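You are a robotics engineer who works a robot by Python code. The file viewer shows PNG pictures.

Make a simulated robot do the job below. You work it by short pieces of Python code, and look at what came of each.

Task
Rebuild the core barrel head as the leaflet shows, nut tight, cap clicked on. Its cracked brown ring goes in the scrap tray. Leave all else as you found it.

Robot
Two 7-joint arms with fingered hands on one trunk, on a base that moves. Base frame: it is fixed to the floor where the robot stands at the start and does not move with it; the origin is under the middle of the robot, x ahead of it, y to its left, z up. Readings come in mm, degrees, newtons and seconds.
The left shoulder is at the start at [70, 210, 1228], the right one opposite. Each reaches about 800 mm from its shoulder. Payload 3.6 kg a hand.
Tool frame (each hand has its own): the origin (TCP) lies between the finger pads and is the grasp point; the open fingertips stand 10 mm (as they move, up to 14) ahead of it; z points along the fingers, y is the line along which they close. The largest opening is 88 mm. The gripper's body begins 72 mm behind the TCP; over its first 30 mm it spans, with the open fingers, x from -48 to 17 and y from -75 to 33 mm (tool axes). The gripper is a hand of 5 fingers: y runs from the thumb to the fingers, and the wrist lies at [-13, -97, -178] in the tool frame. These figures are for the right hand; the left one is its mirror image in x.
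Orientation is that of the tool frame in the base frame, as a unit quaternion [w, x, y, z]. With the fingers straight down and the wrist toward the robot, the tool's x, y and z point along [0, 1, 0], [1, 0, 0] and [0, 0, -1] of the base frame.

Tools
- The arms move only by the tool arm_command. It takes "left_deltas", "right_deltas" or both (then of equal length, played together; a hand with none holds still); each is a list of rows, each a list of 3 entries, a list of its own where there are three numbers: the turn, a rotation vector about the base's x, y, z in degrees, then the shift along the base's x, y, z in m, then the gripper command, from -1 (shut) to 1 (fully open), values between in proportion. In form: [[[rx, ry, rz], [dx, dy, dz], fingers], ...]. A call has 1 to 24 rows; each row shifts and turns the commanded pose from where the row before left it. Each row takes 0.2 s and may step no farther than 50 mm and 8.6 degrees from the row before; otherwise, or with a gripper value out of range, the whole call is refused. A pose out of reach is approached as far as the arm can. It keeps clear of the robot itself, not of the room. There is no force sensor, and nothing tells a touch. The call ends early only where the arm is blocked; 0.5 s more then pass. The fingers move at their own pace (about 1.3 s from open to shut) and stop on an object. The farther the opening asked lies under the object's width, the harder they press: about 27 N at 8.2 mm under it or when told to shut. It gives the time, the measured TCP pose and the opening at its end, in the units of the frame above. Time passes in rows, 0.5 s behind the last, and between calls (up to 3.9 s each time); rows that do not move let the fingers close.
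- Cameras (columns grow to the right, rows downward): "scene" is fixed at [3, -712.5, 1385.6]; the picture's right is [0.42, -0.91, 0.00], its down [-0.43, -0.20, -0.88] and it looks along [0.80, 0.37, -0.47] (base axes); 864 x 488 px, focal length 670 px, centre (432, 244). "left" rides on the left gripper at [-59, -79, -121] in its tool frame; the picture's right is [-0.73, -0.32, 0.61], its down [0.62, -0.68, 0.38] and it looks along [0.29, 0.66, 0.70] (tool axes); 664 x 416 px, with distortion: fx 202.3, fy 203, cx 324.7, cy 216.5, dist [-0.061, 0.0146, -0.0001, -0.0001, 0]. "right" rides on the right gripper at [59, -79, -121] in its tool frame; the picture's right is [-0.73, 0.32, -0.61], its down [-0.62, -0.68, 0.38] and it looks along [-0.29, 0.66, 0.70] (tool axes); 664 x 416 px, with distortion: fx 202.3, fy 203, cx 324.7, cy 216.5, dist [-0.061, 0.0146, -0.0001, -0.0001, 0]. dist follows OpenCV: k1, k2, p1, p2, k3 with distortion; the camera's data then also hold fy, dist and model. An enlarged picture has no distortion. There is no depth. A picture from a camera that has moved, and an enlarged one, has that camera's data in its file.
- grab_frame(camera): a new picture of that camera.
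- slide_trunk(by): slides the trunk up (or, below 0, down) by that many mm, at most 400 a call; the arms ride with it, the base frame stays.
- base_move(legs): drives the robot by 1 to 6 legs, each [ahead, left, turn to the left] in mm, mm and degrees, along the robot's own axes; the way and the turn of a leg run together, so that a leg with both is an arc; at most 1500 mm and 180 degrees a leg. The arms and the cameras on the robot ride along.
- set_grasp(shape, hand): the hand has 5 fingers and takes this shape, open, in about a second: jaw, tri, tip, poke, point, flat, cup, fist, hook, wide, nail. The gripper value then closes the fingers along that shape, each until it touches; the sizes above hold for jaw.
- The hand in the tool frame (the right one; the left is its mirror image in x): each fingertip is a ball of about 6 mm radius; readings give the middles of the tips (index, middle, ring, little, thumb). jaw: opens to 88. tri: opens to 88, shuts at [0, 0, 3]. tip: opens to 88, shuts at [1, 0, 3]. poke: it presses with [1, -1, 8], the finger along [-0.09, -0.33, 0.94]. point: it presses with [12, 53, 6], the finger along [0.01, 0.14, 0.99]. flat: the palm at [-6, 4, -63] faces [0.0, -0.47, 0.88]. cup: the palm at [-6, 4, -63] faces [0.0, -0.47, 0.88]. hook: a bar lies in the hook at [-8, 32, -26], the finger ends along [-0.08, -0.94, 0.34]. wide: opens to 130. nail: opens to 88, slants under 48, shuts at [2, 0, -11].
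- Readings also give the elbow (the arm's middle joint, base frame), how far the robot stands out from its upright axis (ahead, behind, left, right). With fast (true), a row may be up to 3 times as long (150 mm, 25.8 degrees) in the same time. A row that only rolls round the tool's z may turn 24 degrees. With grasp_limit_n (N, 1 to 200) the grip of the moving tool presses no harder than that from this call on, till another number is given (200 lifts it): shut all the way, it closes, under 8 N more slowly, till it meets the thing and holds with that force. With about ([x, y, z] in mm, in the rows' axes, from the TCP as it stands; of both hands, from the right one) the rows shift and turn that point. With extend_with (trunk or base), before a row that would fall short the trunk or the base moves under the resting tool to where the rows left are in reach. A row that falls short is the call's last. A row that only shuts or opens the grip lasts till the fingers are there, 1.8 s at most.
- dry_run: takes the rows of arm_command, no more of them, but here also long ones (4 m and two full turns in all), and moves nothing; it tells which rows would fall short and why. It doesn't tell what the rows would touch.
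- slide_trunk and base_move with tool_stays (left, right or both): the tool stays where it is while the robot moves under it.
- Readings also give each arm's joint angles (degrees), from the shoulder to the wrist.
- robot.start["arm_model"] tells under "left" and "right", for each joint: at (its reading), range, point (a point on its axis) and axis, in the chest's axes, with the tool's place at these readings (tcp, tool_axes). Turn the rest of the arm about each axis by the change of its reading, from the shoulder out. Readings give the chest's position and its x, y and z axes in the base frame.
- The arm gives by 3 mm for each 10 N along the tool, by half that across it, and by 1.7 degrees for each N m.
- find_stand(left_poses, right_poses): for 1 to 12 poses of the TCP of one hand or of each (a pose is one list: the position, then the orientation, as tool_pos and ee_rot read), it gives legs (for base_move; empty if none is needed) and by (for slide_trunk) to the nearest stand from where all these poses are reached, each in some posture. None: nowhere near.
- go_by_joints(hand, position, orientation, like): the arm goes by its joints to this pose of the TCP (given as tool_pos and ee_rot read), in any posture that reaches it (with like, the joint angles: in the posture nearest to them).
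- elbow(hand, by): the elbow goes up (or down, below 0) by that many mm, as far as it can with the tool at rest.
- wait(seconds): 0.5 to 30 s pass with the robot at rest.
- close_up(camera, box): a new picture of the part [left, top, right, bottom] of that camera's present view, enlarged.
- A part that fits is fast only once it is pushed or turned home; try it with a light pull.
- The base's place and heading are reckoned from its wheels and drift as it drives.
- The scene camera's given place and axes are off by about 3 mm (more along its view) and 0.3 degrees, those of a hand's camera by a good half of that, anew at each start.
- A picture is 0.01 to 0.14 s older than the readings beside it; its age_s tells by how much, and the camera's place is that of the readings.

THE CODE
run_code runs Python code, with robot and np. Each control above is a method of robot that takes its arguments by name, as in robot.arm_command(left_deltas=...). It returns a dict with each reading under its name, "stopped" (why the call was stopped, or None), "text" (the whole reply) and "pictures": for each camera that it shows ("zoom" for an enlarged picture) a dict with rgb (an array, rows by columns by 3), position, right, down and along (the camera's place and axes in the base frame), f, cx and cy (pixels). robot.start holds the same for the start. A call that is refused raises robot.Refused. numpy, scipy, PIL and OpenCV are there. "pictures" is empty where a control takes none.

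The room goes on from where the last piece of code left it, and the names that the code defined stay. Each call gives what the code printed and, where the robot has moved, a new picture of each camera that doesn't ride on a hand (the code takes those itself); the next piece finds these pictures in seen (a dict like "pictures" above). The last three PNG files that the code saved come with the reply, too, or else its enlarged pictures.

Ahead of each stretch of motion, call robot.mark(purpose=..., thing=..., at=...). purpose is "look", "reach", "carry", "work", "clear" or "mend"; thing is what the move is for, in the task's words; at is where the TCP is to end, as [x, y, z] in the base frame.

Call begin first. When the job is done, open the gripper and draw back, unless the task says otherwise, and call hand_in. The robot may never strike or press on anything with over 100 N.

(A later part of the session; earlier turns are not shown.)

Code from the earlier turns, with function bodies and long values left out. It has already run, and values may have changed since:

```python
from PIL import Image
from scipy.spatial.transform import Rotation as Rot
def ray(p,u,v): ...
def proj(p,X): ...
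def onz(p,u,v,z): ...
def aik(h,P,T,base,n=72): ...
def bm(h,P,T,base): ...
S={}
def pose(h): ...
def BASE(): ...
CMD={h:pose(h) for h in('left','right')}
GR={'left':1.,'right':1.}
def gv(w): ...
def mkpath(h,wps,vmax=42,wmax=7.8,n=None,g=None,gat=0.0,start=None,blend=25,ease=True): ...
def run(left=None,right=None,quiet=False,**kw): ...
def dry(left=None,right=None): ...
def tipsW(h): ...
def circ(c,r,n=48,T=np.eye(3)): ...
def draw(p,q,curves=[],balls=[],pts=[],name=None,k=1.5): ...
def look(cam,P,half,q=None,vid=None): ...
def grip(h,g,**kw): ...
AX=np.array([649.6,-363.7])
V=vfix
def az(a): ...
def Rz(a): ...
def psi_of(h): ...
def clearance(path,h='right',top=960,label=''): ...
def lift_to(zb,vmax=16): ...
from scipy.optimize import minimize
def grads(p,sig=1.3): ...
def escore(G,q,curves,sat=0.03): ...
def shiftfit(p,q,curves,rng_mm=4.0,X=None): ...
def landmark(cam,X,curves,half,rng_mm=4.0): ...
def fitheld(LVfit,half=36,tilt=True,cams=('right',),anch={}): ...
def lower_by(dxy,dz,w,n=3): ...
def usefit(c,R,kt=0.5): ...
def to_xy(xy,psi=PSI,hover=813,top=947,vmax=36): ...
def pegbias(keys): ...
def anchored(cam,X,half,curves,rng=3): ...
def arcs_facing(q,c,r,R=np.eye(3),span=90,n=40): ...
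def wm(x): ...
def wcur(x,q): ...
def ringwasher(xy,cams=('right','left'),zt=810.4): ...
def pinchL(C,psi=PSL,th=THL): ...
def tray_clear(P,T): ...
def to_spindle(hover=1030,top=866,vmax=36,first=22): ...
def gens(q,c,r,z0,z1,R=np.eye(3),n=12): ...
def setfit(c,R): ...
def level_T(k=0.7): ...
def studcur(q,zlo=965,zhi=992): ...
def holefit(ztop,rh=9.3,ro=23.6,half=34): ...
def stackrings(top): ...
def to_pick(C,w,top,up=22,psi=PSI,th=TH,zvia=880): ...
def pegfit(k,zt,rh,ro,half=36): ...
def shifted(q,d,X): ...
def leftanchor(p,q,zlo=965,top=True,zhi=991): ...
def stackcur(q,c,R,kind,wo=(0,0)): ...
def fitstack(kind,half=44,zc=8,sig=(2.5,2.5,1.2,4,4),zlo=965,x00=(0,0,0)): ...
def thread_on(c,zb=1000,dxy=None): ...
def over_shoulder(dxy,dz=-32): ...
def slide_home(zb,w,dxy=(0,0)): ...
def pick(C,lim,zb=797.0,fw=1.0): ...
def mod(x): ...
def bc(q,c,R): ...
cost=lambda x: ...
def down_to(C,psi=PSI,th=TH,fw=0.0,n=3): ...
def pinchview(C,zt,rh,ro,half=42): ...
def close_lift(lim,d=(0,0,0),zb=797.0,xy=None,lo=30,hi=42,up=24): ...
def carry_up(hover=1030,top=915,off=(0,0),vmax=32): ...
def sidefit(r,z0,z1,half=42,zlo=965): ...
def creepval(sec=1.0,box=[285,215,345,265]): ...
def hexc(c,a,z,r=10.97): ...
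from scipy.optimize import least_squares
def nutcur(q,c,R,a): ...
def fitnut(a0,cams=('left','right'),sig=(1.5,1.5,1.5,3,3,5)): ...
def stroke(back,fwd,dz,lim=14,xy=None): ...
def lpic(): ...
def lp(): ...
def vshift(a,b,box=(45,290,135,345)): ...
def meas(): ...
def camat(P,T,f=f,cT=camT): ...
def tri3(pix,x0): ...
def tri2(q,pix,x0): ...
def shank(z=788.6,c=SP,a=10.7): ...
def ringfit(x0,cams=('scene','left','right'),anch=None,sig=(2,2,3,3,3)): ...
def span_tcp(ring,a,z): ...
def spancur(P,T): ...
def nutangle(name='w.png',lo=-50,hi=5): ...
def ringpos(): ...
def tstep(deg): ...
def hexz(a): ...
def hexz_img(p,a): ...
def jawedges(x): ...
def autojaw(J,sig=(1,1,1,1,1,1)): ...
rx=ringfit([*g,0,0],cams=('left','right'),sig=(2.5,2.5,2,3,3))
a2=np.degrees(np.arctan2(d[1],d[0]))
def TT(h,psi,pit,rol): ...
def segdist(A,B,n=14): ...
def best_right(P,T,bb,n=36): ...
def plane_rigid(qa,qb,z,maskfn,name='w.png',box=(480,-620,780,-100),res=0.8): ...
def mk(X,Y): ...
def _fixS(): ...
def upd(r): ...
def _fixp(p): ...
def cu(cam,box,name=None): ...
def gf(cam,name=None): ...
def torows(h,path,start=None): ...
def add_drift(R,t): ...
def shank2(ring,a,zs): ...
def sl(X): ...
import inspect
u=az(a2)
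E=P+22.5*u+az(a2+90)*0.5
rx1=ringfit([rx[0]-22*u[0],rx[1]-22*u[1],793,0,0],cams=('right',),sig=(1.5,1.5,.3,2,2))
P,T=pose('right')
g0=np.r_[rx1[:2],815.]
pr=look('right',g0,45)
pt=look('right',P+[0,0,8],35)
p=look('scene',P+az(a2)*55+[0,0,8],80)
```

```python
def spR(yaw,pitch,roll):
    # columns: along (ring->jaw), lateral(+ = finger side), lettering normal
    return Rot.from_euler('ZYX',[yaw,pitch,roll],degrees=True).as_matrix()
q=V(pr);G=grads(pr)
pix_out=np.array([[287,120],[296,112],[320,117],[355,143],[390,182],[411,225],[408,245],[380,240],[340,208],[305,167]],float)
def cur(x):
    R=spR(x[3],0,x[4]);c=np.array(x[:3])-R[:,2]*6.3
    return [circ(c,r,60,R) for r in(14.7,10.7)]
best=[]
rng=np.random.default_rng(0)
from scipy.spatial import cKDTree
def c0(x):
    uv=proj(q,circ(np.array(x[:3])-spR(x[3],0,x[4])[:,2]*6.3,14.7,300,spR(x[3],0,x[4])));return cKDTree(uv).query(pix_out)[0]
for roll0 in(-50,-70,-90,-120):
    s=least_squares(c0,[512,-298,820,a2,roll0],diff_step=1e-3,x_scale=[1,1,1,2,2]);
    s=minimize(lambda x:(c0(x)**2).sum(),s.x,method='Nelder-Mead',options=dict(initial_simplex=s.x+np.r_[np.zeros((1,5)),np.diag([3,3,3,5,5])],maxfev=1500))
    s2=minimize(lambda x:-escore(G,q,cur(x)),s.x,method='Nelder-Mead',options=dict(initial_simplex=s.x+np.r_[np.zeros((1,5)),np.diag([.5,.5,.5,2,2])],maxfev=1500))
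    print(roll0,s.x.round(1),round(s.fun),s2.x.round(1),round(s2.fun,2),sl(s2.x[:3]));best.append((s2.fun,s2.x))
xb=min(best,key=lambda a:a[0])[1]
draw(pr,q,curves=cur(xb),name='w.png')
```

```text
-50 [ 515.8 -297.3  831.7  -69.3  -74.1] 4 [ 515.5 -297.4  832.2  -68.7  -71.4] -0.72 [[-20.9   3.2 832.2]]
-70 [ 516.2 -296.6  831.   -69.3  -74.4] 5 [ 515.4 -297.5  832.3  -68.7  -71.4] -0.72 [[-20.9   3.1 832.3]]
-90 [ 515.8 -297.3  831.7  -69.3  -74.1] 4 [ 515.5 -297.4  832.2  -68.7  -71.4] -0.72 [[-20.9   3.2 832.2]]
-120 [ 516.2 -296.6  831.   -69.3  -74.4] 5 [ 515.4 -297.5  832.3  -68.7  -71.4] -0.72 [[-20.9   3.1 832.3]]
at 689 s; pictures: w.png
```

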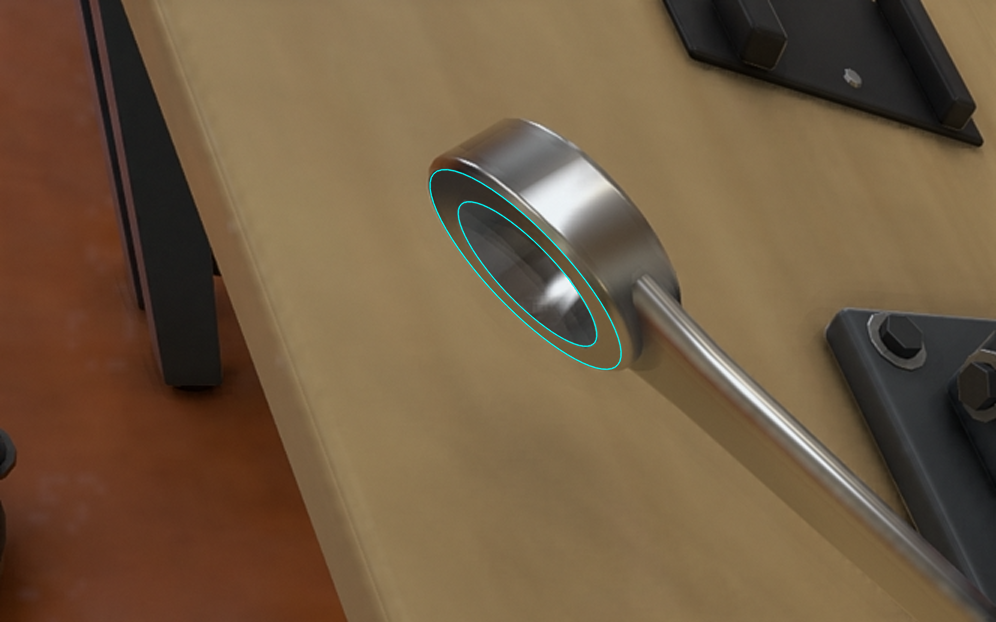

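```python
qs=V(p);P,T=pose('right')
# jaw centre height from scene ray
o,d=ray(qs,545,243);nrm=az(a2+90);t=((np.r_[rx[:2],0]+nrm*1.0-o)@nrm)/(d@nrm);J=o+d*t;print('jaw',J.round(1),sl(J))
ringT=T.T@(xb[:3]-P);jawT=T.T@(J-P);print('ringT',ringT.round(1),'jawT',jawT.round(1))
RESTc=np.array([586.2,-158.2,0]);aR=-11.2
Pc,Tc=CMD['right'];print(psi_of(Tc) if True else '')
Tend=Rz(aR-a2)@Tc
Pend=RESTc+az(aR)*105+az(aR+90)*0+[0,0,812]
print(Pend,BASE if not callable(BASE) else '')
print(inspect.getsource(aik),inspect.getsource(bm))
```

```text
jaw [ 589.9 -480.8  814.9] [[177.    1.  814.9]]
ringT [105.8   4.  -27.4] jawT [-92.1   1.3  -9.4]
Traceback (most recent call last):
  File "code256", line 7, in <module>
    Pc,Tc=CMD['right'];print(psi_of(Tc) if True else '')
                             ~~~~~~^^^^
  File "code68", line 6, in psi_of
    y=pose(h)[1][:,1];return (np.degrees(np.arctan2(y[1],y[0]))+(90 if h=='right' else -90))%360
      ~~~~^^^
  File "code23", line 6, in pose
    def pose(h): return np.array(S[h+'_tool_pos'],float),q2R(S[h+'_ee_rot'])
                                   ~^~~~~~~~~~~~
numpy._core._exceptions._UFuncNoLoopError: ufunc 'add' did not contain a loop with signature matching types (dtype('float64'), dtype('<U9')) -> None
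at 689 s; pictures: none, as the robot has not moved
```

```python
Pc,Tc=CMD['right']
lev=Rot.from_rotvec(np.radians(-4.0)*az(a2+90)).as_matrix()
print((lev@Tc@(jawT-ringT)).round(1))
Tl=lev@Tc
Tend=Rz(aR-a2)@Tl
dv=Tend@(jawT-ringT);print('axis',np.degrees(np.arctan2(dv[1],dv[0])))
ringEnd=RESTc+az(aR+90)*4.5
Pend=ringEnd-Tend@ringT;Pend[2]=812;print(Pend)
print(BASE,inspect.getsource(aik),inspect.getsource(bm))
wps=[(Pc+[-5,25,14],Tl),(np.array([556,-270,822.]),Rz(5)@Tl),(np.array([590,-200,822.]),Rz(24)@Tl),(np.array([645,-182,820.]),Rz(46)@Tl),(Pend,Tend)]
path=mkpath('right',wps,vmax=17,wmax=4.5)
def spclear(path):
    m=[]
    for P,T,g in path:
        X=np.array([P+T@(ringT+(jawT-ringT)*k) for k in np.linspace(-.08,1.13,40)])
        m.append(np.hypot(*(X[:,:2]-AX).T).min())
    return np.round(m)
print(len(path),spclear(path));clearance(path)
dry(right=path)
```

```text
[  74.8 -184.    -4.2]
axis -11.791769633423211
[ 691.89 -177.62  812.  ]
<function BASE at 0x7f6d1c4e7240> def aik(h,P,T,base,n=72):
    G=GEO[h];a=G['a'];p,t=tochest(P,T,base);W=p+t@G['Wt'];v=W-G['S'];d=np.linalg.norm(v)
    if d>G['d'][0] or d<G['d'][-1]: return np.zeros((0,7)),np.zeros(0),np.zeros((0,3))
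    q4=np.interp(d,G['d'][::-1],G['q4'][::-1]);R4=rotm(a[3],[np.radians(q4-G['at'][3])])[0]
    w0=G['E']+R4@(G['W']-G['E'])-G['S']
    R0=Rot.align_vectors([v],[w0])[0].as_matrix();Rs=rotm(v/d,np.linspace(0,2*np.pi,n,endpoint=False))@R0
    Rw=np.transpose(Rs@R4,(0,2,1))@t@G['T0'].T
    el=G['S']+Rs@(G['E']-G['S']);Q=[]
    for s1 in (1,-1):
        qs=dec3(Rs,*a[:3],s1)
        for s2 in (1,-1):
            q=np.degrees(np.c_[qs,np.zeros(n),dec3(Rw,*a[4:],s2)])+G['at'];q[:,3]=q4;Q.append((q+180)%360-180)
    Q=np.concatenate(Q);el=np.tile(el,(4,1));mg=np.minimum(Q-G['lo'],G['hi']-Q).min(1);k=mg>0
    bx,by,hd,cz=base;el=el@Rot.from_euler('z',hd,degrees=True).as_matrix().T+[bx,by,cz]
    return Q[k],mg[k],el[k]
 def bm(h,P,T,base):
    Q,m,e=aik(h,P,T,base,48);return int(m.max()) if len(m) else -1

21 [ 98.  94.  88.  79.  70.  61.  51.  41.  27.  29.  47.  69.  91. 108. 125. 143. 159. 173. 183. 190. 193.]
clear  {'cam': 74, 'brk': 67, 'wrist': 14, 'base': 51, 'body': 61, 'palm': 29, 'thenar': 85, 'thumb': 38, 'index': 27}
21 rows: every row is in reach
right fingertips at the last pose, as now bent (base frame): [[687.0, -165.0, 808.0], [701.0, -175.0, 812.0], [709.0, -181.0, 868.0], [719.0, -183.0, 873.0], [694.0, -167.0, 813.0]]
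at 691 s; pictures: scene
```

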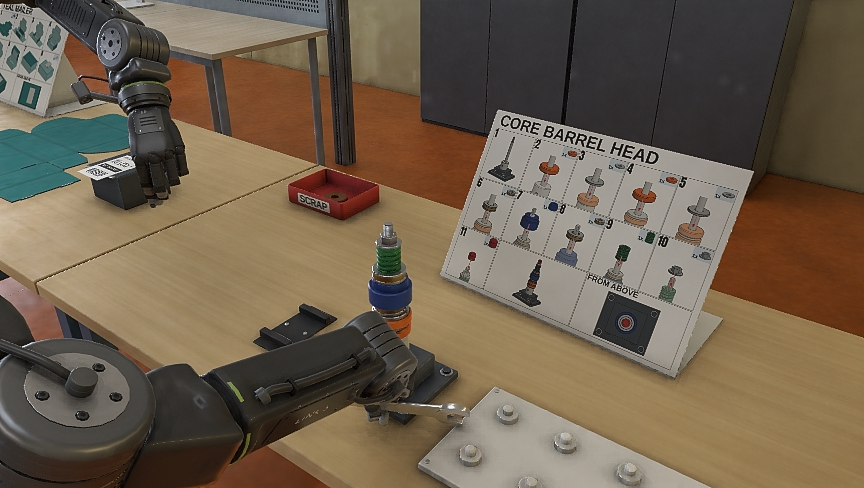

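```python
P,T=pose('right')
p=look('scene',P+az(a2)*55+[0,0,8],80);Image.fromarray(p['rgb']).save('z.png')
pr=look('right',xb[:3],45);q=V(pr);G=grads(pr)
def fit_edge(x0,sig=(2,2,4,3,6)):
    rng=np.random.default_rng(0);X0=np.array(x0)+rng.normal(size=(2500,5))*sig;cs=np.array([-escore(G,q,cur(x)) for x in X0]);best=None
    for a in X0[np.argsort(cs)[:8]]:
        s=minimize(lambda x:-escore(G,q,cur(x)),a,method='Nelder-Mead',options=dict(initial_simplex=a+np.r_[np.zeros((1,5)),np.diag([.5,.5,.5,2,2])],maxfev=800))
        if best is None or s.fun<best.fun: best=s
    return best
s=fit_edge(xb);print(s.x.round(1),s.fun,sl(s.x[:3]));draw(pr,q,curves=cur(s.x),name='w.png',k=1)
pt=look('right',P+[0,0,8],35);Image.fromarray(pt['rgb']).save('t.png')
print(S['right_fingertips'],S['right_opening'],S['time_s'])
```

```text
[ 515.1 -299.3  842.4  -70.7  -67.5] -0.740201596863907 [[-19.3   2.1 842.4]]
[[7.4, 5.9, 2.8], [-9.5, 1.1, 1.8], [-21.1, -3.7, -54.9], [-31.1, -4.5, -58.8], [0.5, 1.7, -0.8]] 1.9 681.2
at 697 s; pictures: z.png, w.png, t.png
```

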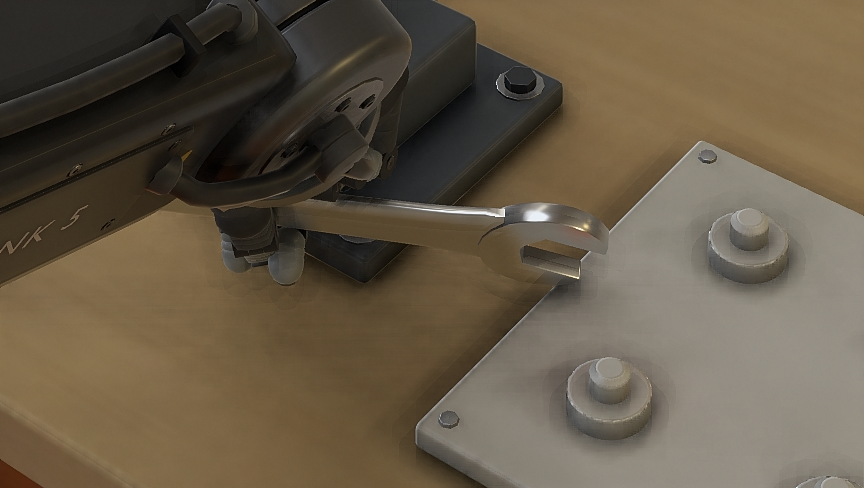

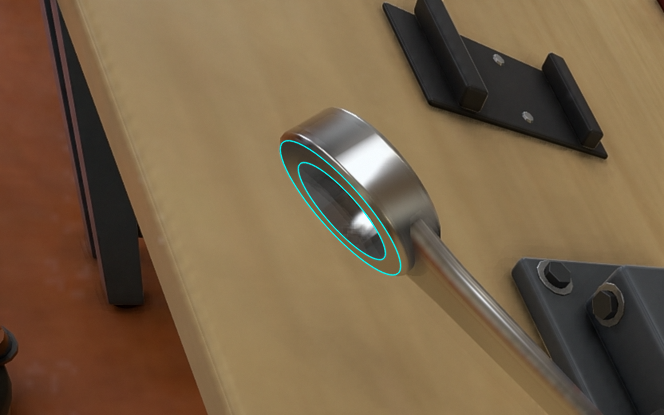

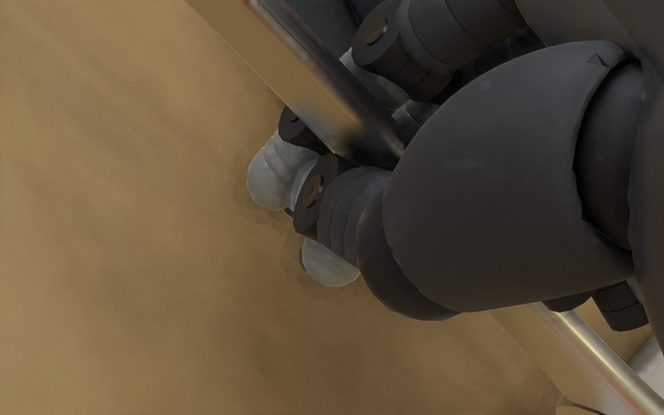

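```python
qs=V(p)
for z in(788.6,792,796,800): print(z,sl(onz(qs,545,281,z)),sl(onz(qs,580,279,z)))
pj=cu('scene',[425,385,485,425]);Image.fromarray(pj['rgb']).save('z.png')
pr=gf('right','r.png');pl=look('left',np.array([570,-440,810.]),130);Image.fromarray(pl['rgb']).save('l.png')
```

```text
788.6 [[177.4  11.4 788.6]] [[189.1  13.  788.6]]
792 [[177.3   7.8 792. ]] [[189.    9.4 792. ]]
796 [[177.3   3.6 796. ]] [[188.9   5.1 796. ]]
800 [[177.3  -0.7 800. ]] [[188.8   0.9 800. ]]
at 701 s; pictures: z.png, r.png, l.png
```

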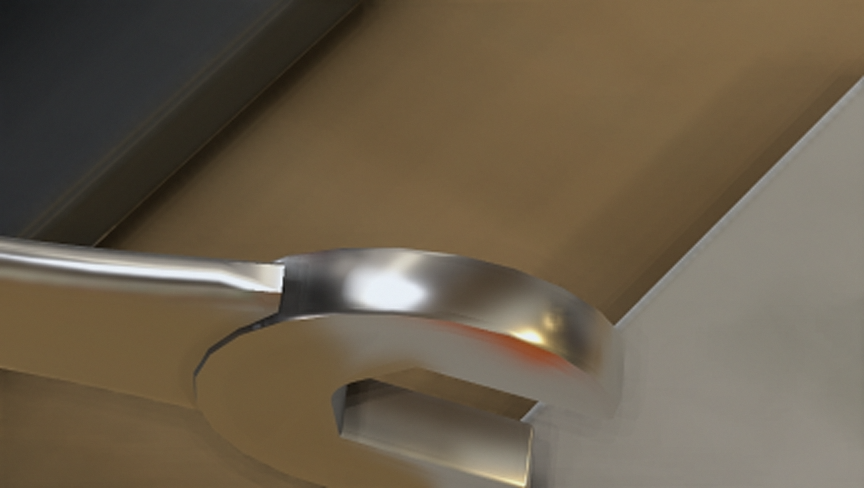

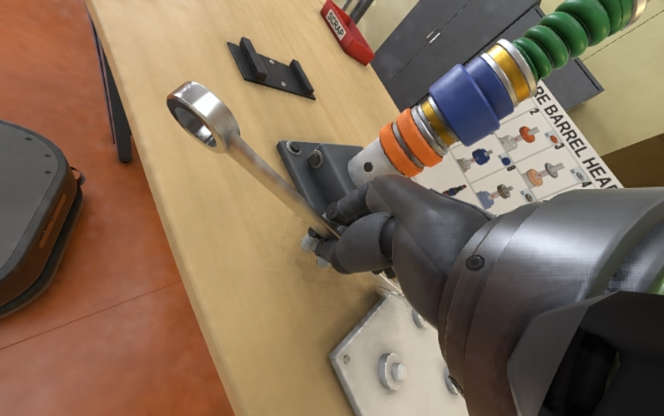

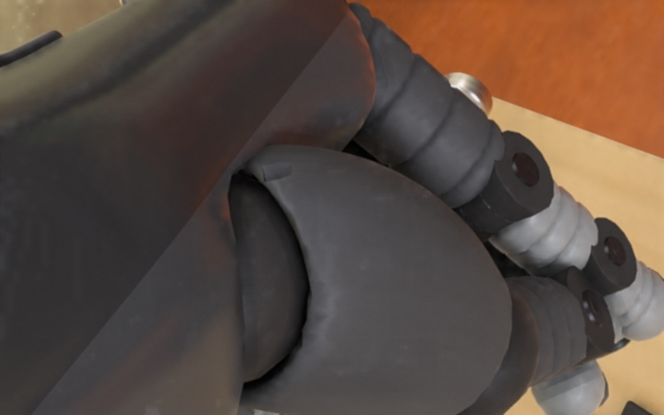

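```python
P,T=CMD['right'];lat=az(a2+90);u=az(a2)
Pd=P.copy();Pd[2]=792.0
robot.mark(purpose='mend',thing='spanner',at=(Pd-12*lat).round().tolist())
path=[(P+(Pd-P)*k,T,-1) for k in(0.25,0.65,0.92,1.0)]
for o,l in[(5,0),(9,-1),(13,-2.5),(17,-4),(21,-5.5),(25,-7),(29,-8.5),(33,-10),(38,-11.5),(42,-12.5)]:
    path.append((Pd+l*lat,T,gv(o)))
run(right=path)
print(sl(tipsW('right')),S['right_opening'])
pr=look('right',CMD['right'][0],90);Image.fromarray(pr['rgb']).save('r.png')
p=look('scene',np.array([548.7,-397.6,793.5]),130);Image.fromarray(p['rgb']).save('z.png')
```

```text
right pos [ 542.1 -400.9  793.5] err [-0.08 -0.35  1.5 ] rerr [-0.23 -0.03 -0.04] open 39.3 q [44.3, 49.4, -67.2, 75.3, 96.6, -39.9, -51.3] t 706.1 chest z 1229.3
[[ 78.   13.7 791.6]
 [ 92.8  13.7 791.6]
 [105.7 -20.2 839.2]
 [115.6 -20.9 845.9]
 [ 84.8 -38.5 789.1]] 39.3
at 709 s; pictures: scene, r.png, z.png
```

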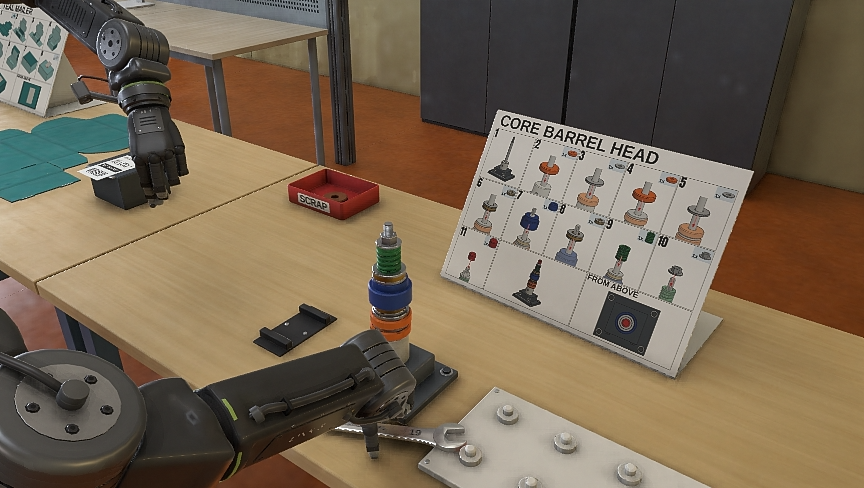

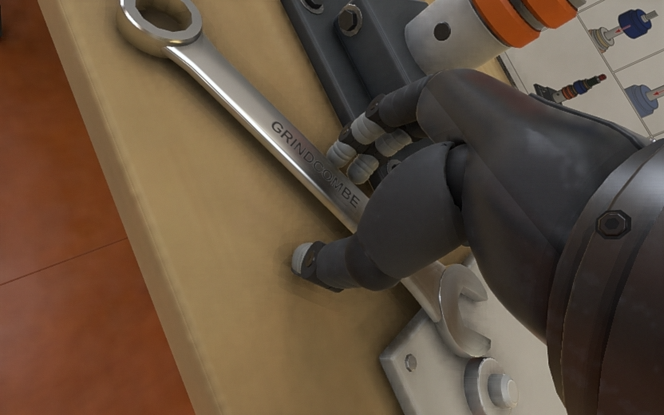

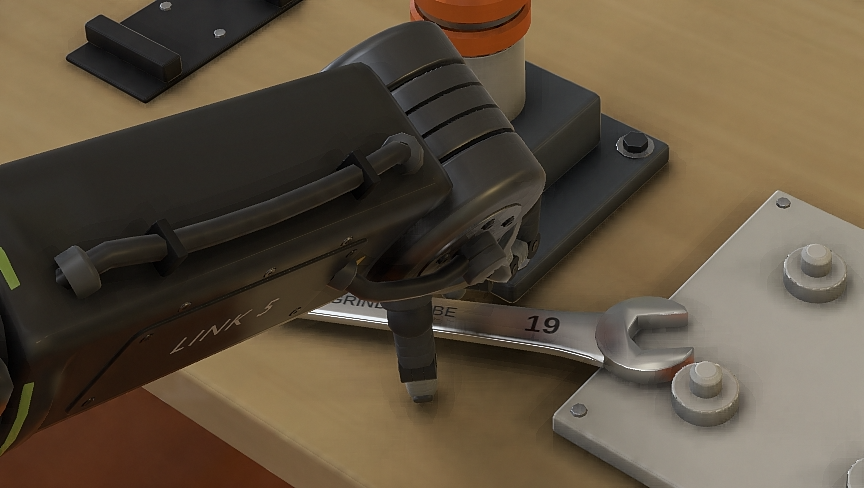

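```python
qr=V(pr);qs=V(p)
g=onz(qr,162,15,793.1);print(g,sl(g))
rx2=ringfit([g[0],g[1],793.5,0,0],cams=('right',),sig=(2,2,1,2,2));print(sl(rx2[:3]),pose('right')[0])
print('scene 19',sl(onz(qs,543,326,794.5)),'right GR',sl(onz(qr,279,128,792)),'BE',sl(onz(qr,352,200,793)))
```

```text
[ 521.23 -294.28  793.1 ] [[-21.6   9.7 793.1]]
ring [ 522.88 -292.94  794.21   -1.97    0.37] 0.79
[[-22.2  11.8 794.2]] [ 542.1 -400.9  793.5]
scene 19 [[131.3 -11.9 794.5]] right GR [[ 44.2   3.3 792. ]] BE [[ 92.4  -3.7 793. ]]
at 711 s; pictures: w.png
```

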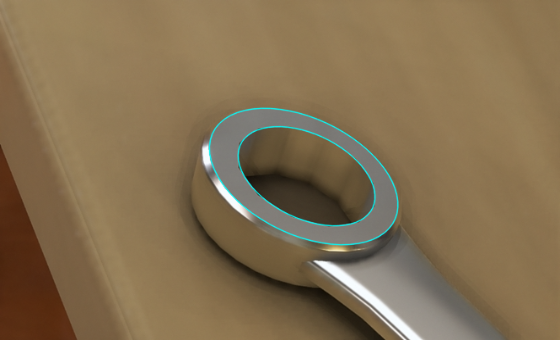

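```python
a3=-75.8;ring3=np.r_[rx2[:2],0]
P,T=CMD['right'];Pm,Tm=pose('right')
tgt=ring3+az(a3)*108+az(a3+90)*0.0;tgt[2]=P[2];tgt[:2]+=(P-Pm)[:2]*0.5
Tn=Rz(a3-a2)@T
Tn=Rot.from_rotvec(Tn[:,0]*np.radians(0.0)).as_matrix()@Tn
print(tgt,sl(tgt))
path=[(P+(tgt-P)*k,Rz((a3-a2)*k)@T,gv(o)) for k,o in[(0.1,34),(0.45,27),(0.85,27),(1,27)]]
clearance(path)
robot.mark(purpose='mend',thing='spanner',at=tgt.round().tolist())
run(right=path)
def sl3(X): d=np.atleast_2d(X)[:,:2]-ring3[:2];return np.c_[d@az(a3)[:2],d@az(a3+90)[:2],np.atleast_2d(X)[:,2]].round(1)
print(sl3(tipsW('right')),S['right_opening'])
rx3=ringfit([rx2[0],rx2[1],794,0,0],cams=('right',),sig=(2,2,1,2,2));print(sl3(rx3[:3]),rx3[2]-pose('right')[0][2])
pr=look('right',CMD['right'][0],45);Image.fromarray(pr['rgb']).save('r.png')
p=look('scene',np.array([548.7,-397.6,793.5]),90);Image.fromarray(p['rgb']).save('z.png')
```

```text
[ 549.41 -397.46  792.  ] [[ 84.4  -4.1 792. ]]
clear  {'cam': 139, 'brk': 148, 'wrist': 132, 'base': 109, 'body': 67, 'palm': 23, 'thenar': 81, 'thumb': 58, 'index': 19}
right pos [ 548.3 -398.4  792. ] err [-1.11 -0.94  0.  ] rerr [0.03 0.37 0.18] open 27.7 q [44.8, 50.2, -69.6, 78.9, 87.4, -34.6, -34.6] t 712.8 chest z 1229.3
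[[101.4  18.6 789.2]
 [115.3  17.3 789.7]
 [129.7  -8.9 837.7]
 [139.6  -9.7 842.5]
 [108.5 -22.  789.5]] 27.7
ring [ 523.87 -293.27  792.93   -2.5     0.52] 0.8
[[  0.6   0.9 792.9]] 0.9344745505859464
at 718 s; pictures: scene, w.png, r.png, z.png
```

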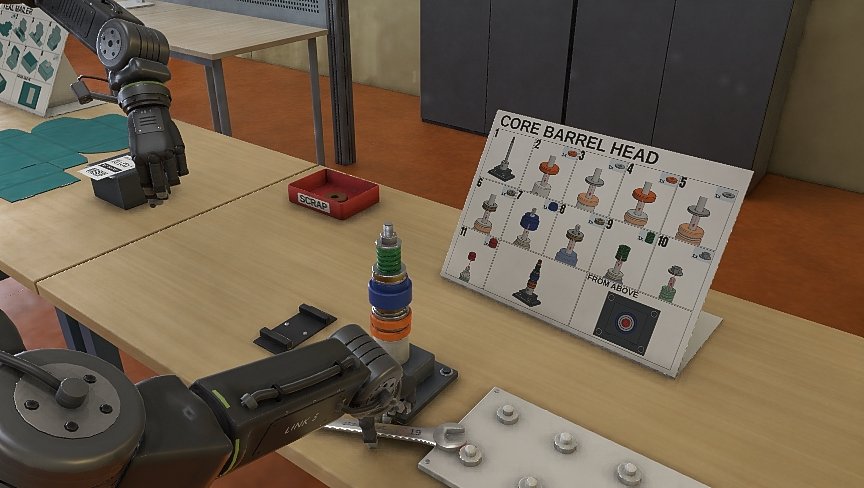

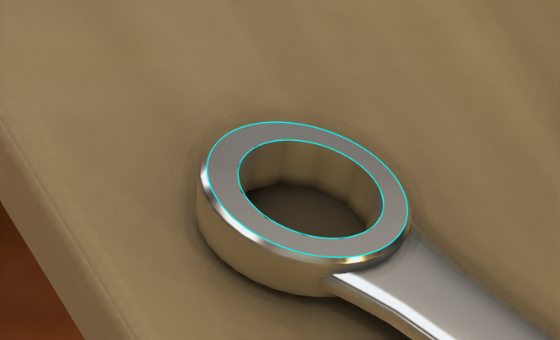

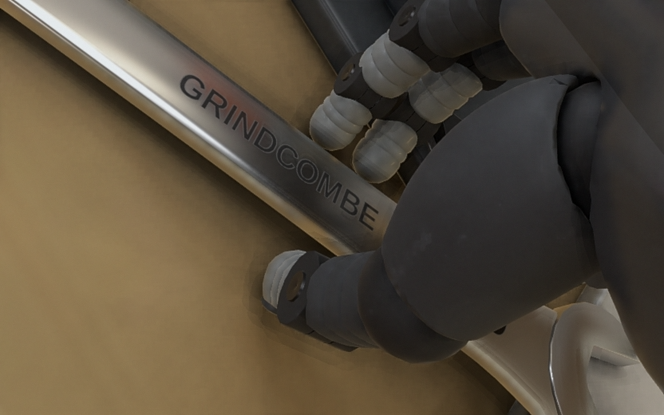

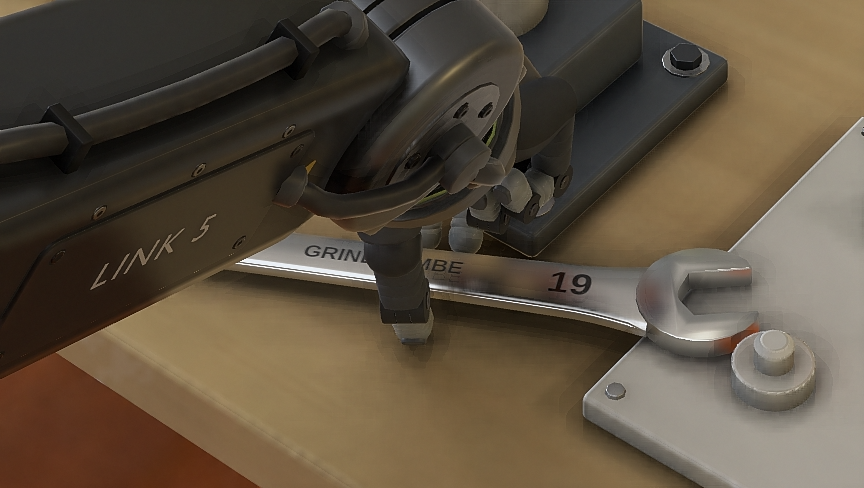

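```python
P,T=CMD['right'];P1=P+az(a3+90)*2.0+[0,0,1.0]
robot.mark(purpose='reach',thing='spanner',at=P1.round().tolist())
run(right=[(P1,T,GR['right']),(P1,T,gv(23))],grasp_limit_n=12,quiet=True)
grip('right',-1,grasp_limit_n=12)
print(sl3(tipsW('right')),S['right_opening'])
rx4=ringfit([rx3[0],rx3[1],793.5,0,0],cams=('right',),sig=(2,2,1,2,2));print(sl3(rx4[:3]),rx4[2]-pose('right')[0][2])
pr=look('right',CMD['right'][0],45);Image.fromarray(pr['rgb']).save('r.png')
p=look('scene',np.array([548.7,-397.6,793.5]),90);Image.fromarray(p['rgb']).save('z.png')
```

```text
right pos [ 551.4 -396.2  792.4] err [ 0.05  0.77 -0.6 ] rerr [-0.02  0.12  0.27] open 16.4 q [45.0, 49.9, -69.7, 78.8, 87.1, -34.7, -34.3] t 720.6 chest z 1229.3
[[7.4, 13.2, 3.0], [-7.0, 13.2, 3.0], [-21.3, -5.3, -48.7], [-30.2, -7.7, -54.2], [-0.4, -13.2, 2.0]]
[[ 99.6  15.6 789.8]
 [114.   15.6 789.8]
 [128.4  -4.5 840.9]
 [137.4  -7.  846.3]
 [107.6 -10.8 790. ]] 16.4
ring [ 525.75 -293.17  793.9    -2.55    0.63] 0.8
[[  0.9   2.7 793.9]] 1.497499350796602
at 725 s; pictures: scene, w.png, r.png, z.png
```

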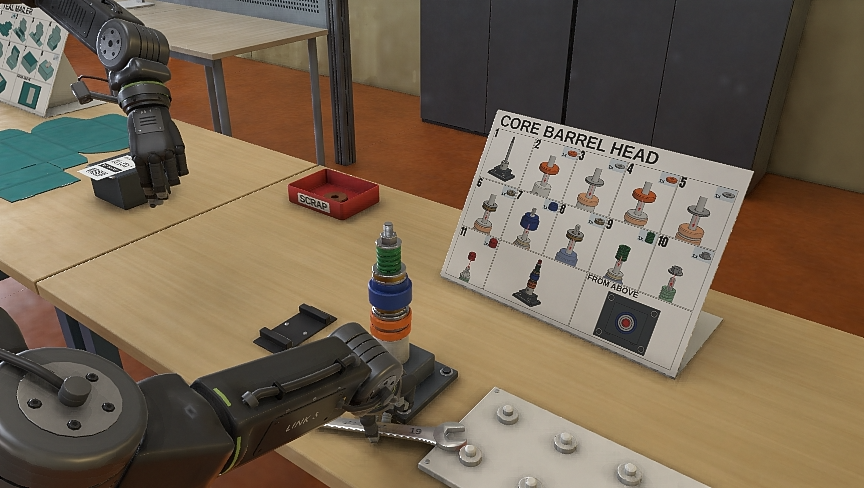

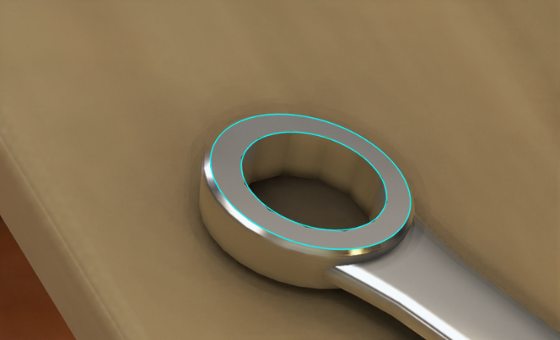

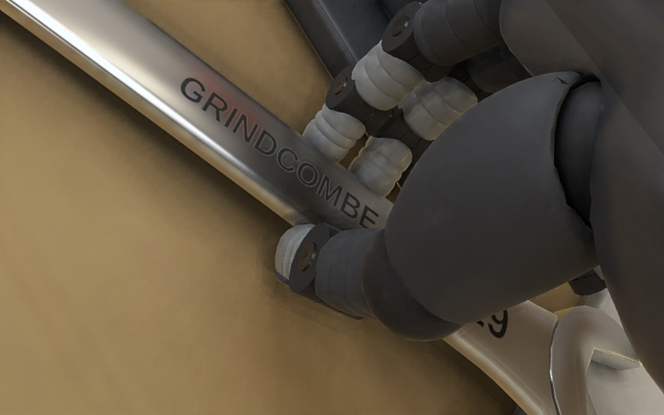

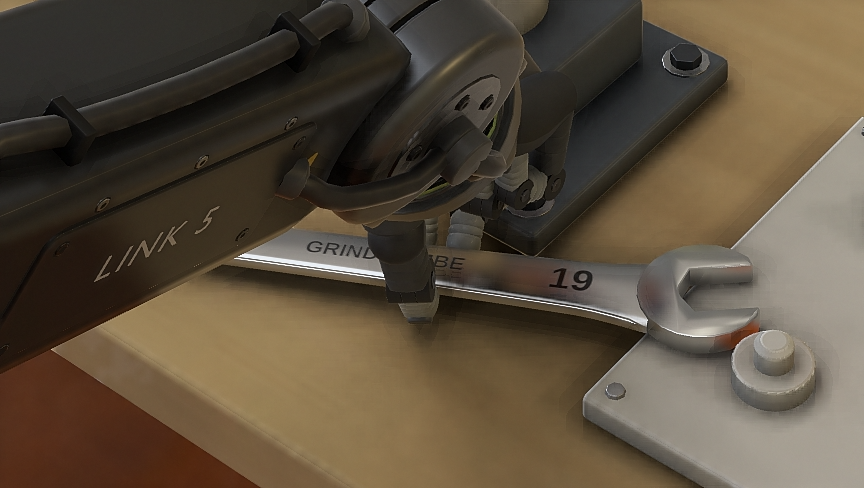

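```python
PG,TG=pose('right');ringT=TG.T@(rx4[:3]-PG)
P,T=CMD['right']
robot.mark(purpose='carry',thing='spanner',at=[692,-179,801])
run(right=[(P+[0,0,z],T,-1) for z in(2,5,9,14)])
P,T=pose('right')
for i in range(2):
    r_=ringfit(list(P+T@ringT)+[-2,0.5],cams=('right',),sig=(2,2,4,3,3));print('ringT',ringT.round(1),(T.T@(r_[:3]-P)).round(1))
print(S['right_fingertips'],S['right_opening'])
pr=look('right',CMD['right'][0],45);Image.fromarray(pr['rgb']).save('r.png')
p=look('scene',np.array([548.7,-397.6,793.5]),90);Image.fromarray(p['rgb']).save('z.png')
```

```text
right pos [ 550.  -397.1  808.2] err [-1.35 -0.13  1.2 ] rerr [0.12 0.3  0.18] open 16.0 q [45.9, 51.3, -69.4, 81.3, 86.1, -35.9, -32.0] t 727.2 chest z 1229.3
ring [ 527.31 -293.6   810.45   -0.95    0.12] 0.78
ringT [106.2   1.   -1.5] [105.9   3.8  -1.8]
ring [ 527.11 -293.7   811.15   -0.55    0.45] 0.78
ringT [106.2   1.   -1.5] [105.9   3.6  -2.5]
[[7.4, 13.2, 3.0], [-8.2, 12.7, 3.2], [-20.8, -3.8, -54.2], [-30.8, -4.5, -58.5], [0.6, -14.9, 2.2]] 16.0
at 734 s; pictures: scene, w.png, r.png, z.png
```

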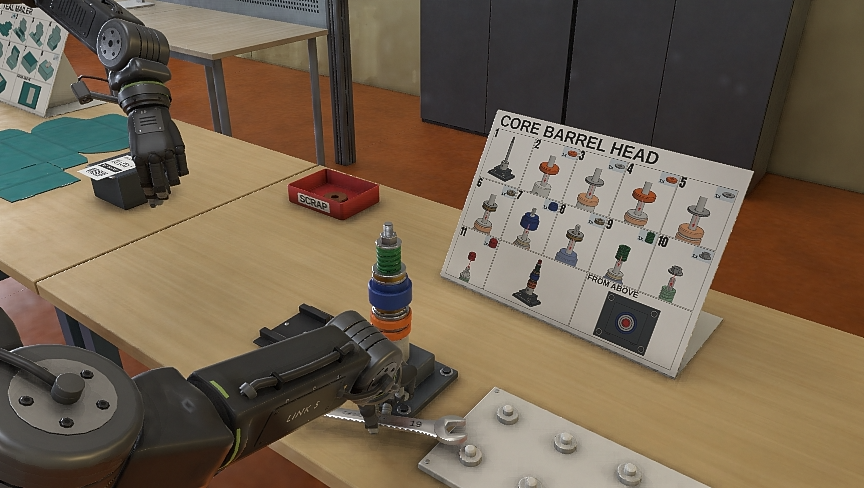

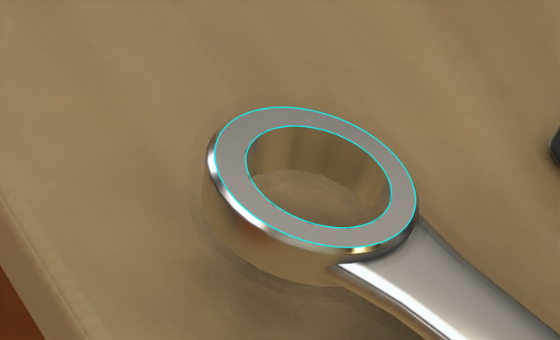

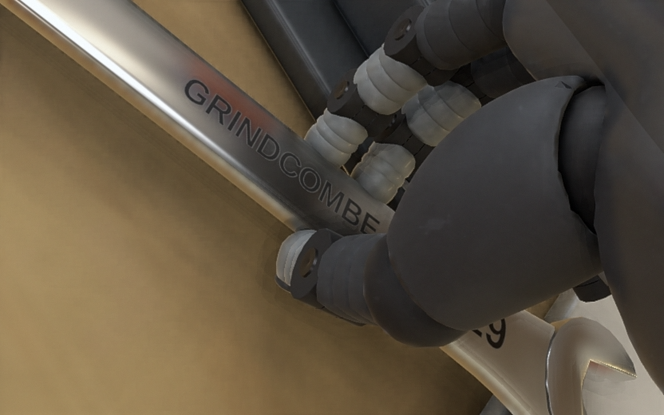

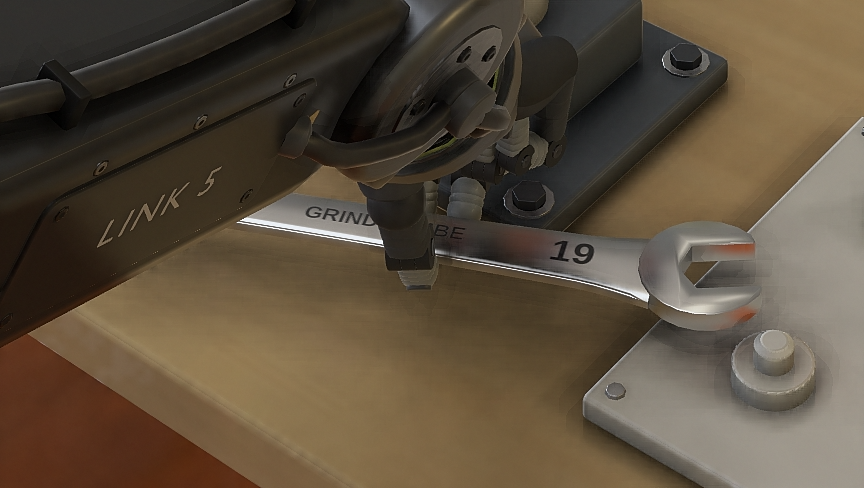

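```python
ringT=np.array([105.9,3.6,-2.5]);midT=np.array([0,-0.8,2.0-6.3]);dT=(midT-ringT)/np.linalg.norm(midT-ringT);jawT=ringT+dT*200
Pc,Tc=CMD['right'];dv=Tc@dT;a4=np.degrees(np.arctan2(dv[1],dv[0]));print(a4,dv)
Tend=Rz(aR-a4)@Tc
Pend=RESTc-Tend@ringT;Pend[2]=813;print(Pend)
Tat=lambda a:Rz(a-a4)@Tc
wps=[(np.array([543,-360,830.]),Tc),(np.array([548,-275,836.]),Tat(-76)),(np.array([572,-205,834.]),Tat(-62)),(np.array([635,-176,828.]),Tat(-34)),(np.array([682,-177,820.]),Tat(-14)),(Pend,Tend)]
path=mkpath('right',wps,vmax=22,wmax=5.5)
print(len(path),spclear(path));clearance(path)
r=dry(right=path)
ok=('every row is in reach' in r['text']) and spclear(path).min()>58
print(ok)
```

```text
-78.21167317745153 [ 0.2  -0.98  0.02]
[ 690.32 -177.85  813.  ]
20 [104. 104. 102.  96.  89.  82.  69.  52.  46.  54.  63.  78.  97. 119. 141. 159. 172. 182. 188. 189.]
clear  {'cam': 67, 'brk': 63, 'wrist': 17, 'base': 52, 'body': 69, 'palm': 35, 'thenar': 89, 'thumb': 42, 'index': 30}
20 rows: every row is in reach
right fingertips at the last pose, as now bent (base frame): [[688.0, -158.0, 810.0], [702.0, -160.0, 810.0], [712.0, -182.0, 868.0], [722.0, -184.0, 872.0], [690.0, -186.0, 810.0]]
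False
at 737 s; pictures: scene
```

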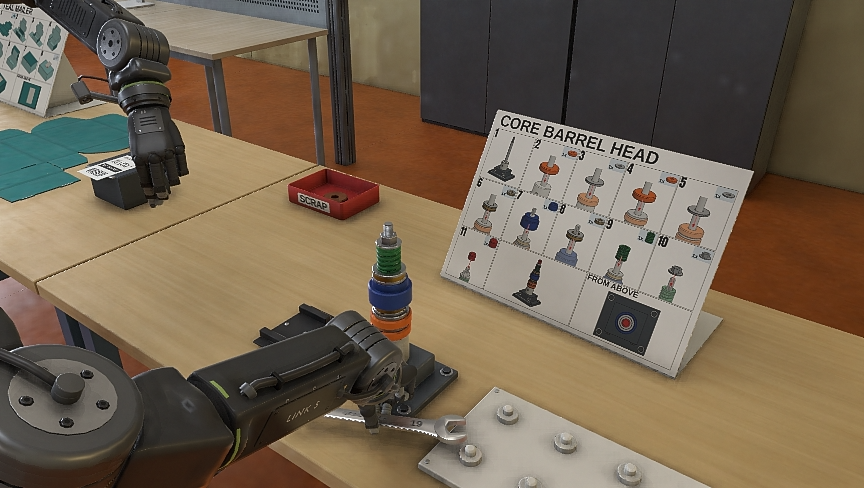

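```python
wps=[(np.array([543,-360,830.]),Tc),(np.array([546,-275,836.]),Tat(-78)),(np.array([560,-200,834.]),Tat(-71)),(np.array([625,-172,828.]),Tat(-40)),(np.array([680,-176,820.]),Tat(-15)),(Pend,Tend)]
path=mkpath('right',wps,vmax=22,wmax=5.5)
print(len(path),spclear(path));clearance(path)
br=best_right(Pend,Tend,BASE())
for b in br: print(b)
print(S['right_elbow'],S['right_joint angles'])
```

```text
22 [104. 104. 102.  97.  92.  87.  79.  69.  65.  68.  66.  68.  77.  92. 111. 130. 147. 163. 175. 184. 189. 189.]
clear  {'cam': 67, 'brk': 63, 'wrist': 17, 'base': 54, 'body': 70, 'palm': 35, 'thenar': 89, 'thumb': 42, 'index': 30}
(16, 22, array([ 438., -247., 1136.]), array([  76.,   -2., -131.,   33.,  -16.,   61.,   72.]))
(19, 22, array([ 433., -251., 1129.]), array([  73.,   -0., -121.,   33.,  -27.,   62.,   75.]))
(17, 21, array([ 428., -253., 1120.]), array([  71.,    1., -112.,   33.,  -38.,   63.,   78.]))
(15, 21, array([ 423., -254., 1111.]), array([  68.,    2., -102.,   33.,  -49.,   65.,   80.]))
(13, 21, array([ 419., -253., 1102.]), array([ 66.,   2., -92.,  33., -59.,  68.,  82.]))
(10, 22, array([ 416., -250., 1093.]), array([ 63.,   2., -83.,  33., -69.,  70.,  83.]))
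(11, 22, array([ 433., -251., 1129.]), array([  73.,   -0., -121.,   33.,  153.,  -62., -105.]))
(17, 21, array([ 428., -253., 1120.]), array([  71.,    1., -112.,   33.,  142.,  -63., -102.]))
(15, 21, array([ 423., -254., 1111.]), array([  68.,    2., -102.,   33.,  131.,  -65., -100.]))
(13, 21, array([ 419., -253., 1102.]), array([ 66.,   2., -92.,  33., 121., -68., -98.]))
(10, 22, array([ 416., -250., 1093.]), array([ 63.,   2., -83.,  33., 111., -70., -97.]))
[181.8, -384.7, 1089.5] [45.9, 51.3, -69.4, 81.3, 86.1, -35.9, -32.0]
at 737 s; pictures: none, as the robot has not moved
```

```python
robot.mark(purpose='carry',thing='spanner',at=Pend.round().tolist())
run(right=path)
P,T=pose('right');print(S['right_fingertips'],S['right_opening'],S['right_elbow'])
r_=ringfit(list(P+T@ringT)+[0,0],cams=('right','left'),sig=(2,2,4,3,3));print('ringT',ringT.round(1),(T.T@(r_[:3]-P)).round(1))
pr=look('right',CMD['right'][0],100);Image.fromarray(pr['rgb']).save('r.png')
pl=look('left',CMD['right'][0],130);Image.fromarray(pl['rgb']).save('l.png')
```

```text
right pos [ 692.4 -178.9  812.7] err [ 2.08 -1.05 -0.3 ] rerr [-0.15  0.17 -0.38] open 16.4 q [60.7, 2.3, -74.6, 34.7, 102.6, -72.4, -94.6] t 742.7 chest z 1228.2
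[[5.9, 14.8, 3.4], [-7.7, 14.1, 3.0], [-20.8, -3.8, -54.2], [-30.8, -4.5, -58.5], [-0.5, -14.3, 1.1]] 16.4 [410.4, -248.89999999999998, 1084.3]
ring [ 584.08 -157.88  812.57    2.07   -0.76] 1.06
ringT [105.9   3.6  -2.5] [110.3   3.5   0.5]
at 748 s; pictures: scene, w.png, r.png, l.png
```

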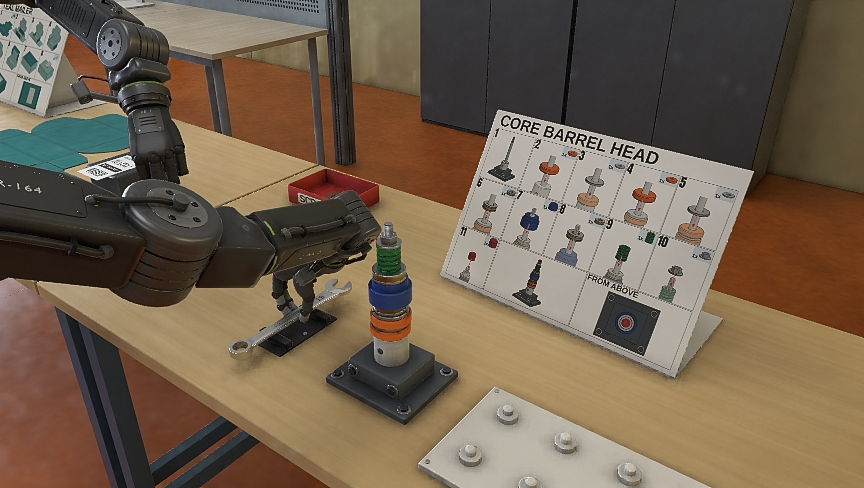

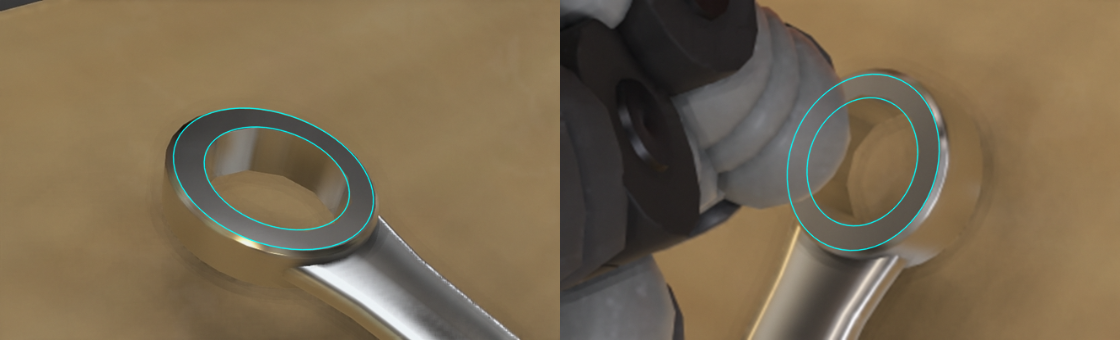

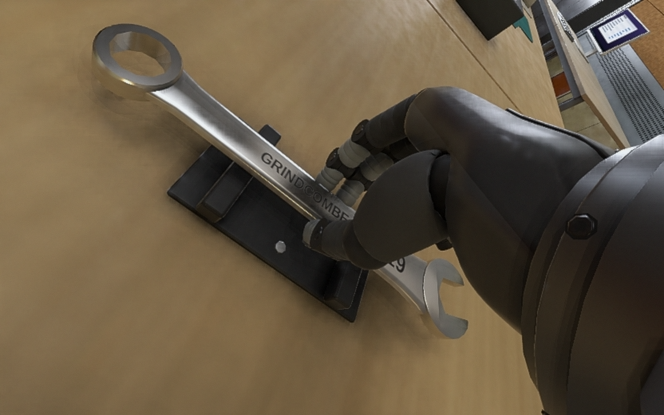

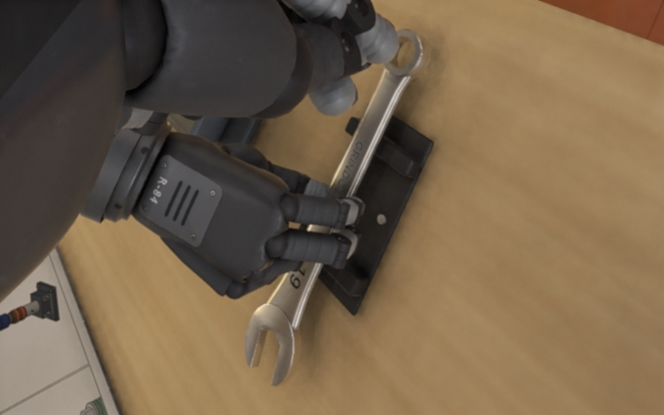

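```python
P,T=CMD['right']
robot.mark(purpose='carry',thing='spanner',at=[691,-178,801])
run(right=[(P+[0.5*k,0,-11.5*k],T,-1) for k in(0.3,0.62,0.85,1.0)])
P,T=pose('right');print(S['right_fingertips'],S['right_opening'])
r_=ringfit([586,-158,804.8,0,0],cams=('scene','right','left'),sig=(2,2,2,3,3))
p=look('scene',np.array([690,-178,798.]),125);Image.fromarray(p['rgb']).save('z.png')
pr=look('right',CMD['right'][0],100);Image.fromarray(pr['rgb']).save('r.png')
```

```text
right pos [ 689.8 -177.8  801.7] err [-1.02  0.05  0.2 ] rerr [ 0.08  0.15 -0.38] open 14.0 q [60.2, 0.3, -74.2, 30.2, 102.6, -72.3, -97.5] t 749.9 chest z 1228.2
[[7.0, 13.6, 3.7], [-7.9, 13.0, 2.8], [-20.8, -3.8, -54.2], [-30.8, -4.5, -58.5], [1.6, -13.5, 3.3]] 14.0
ring [ 584.49 -157.88  804.62    0.07    3.08] 1.14
at 757 s; pictures: scene, w.png, z.png, r.png
```

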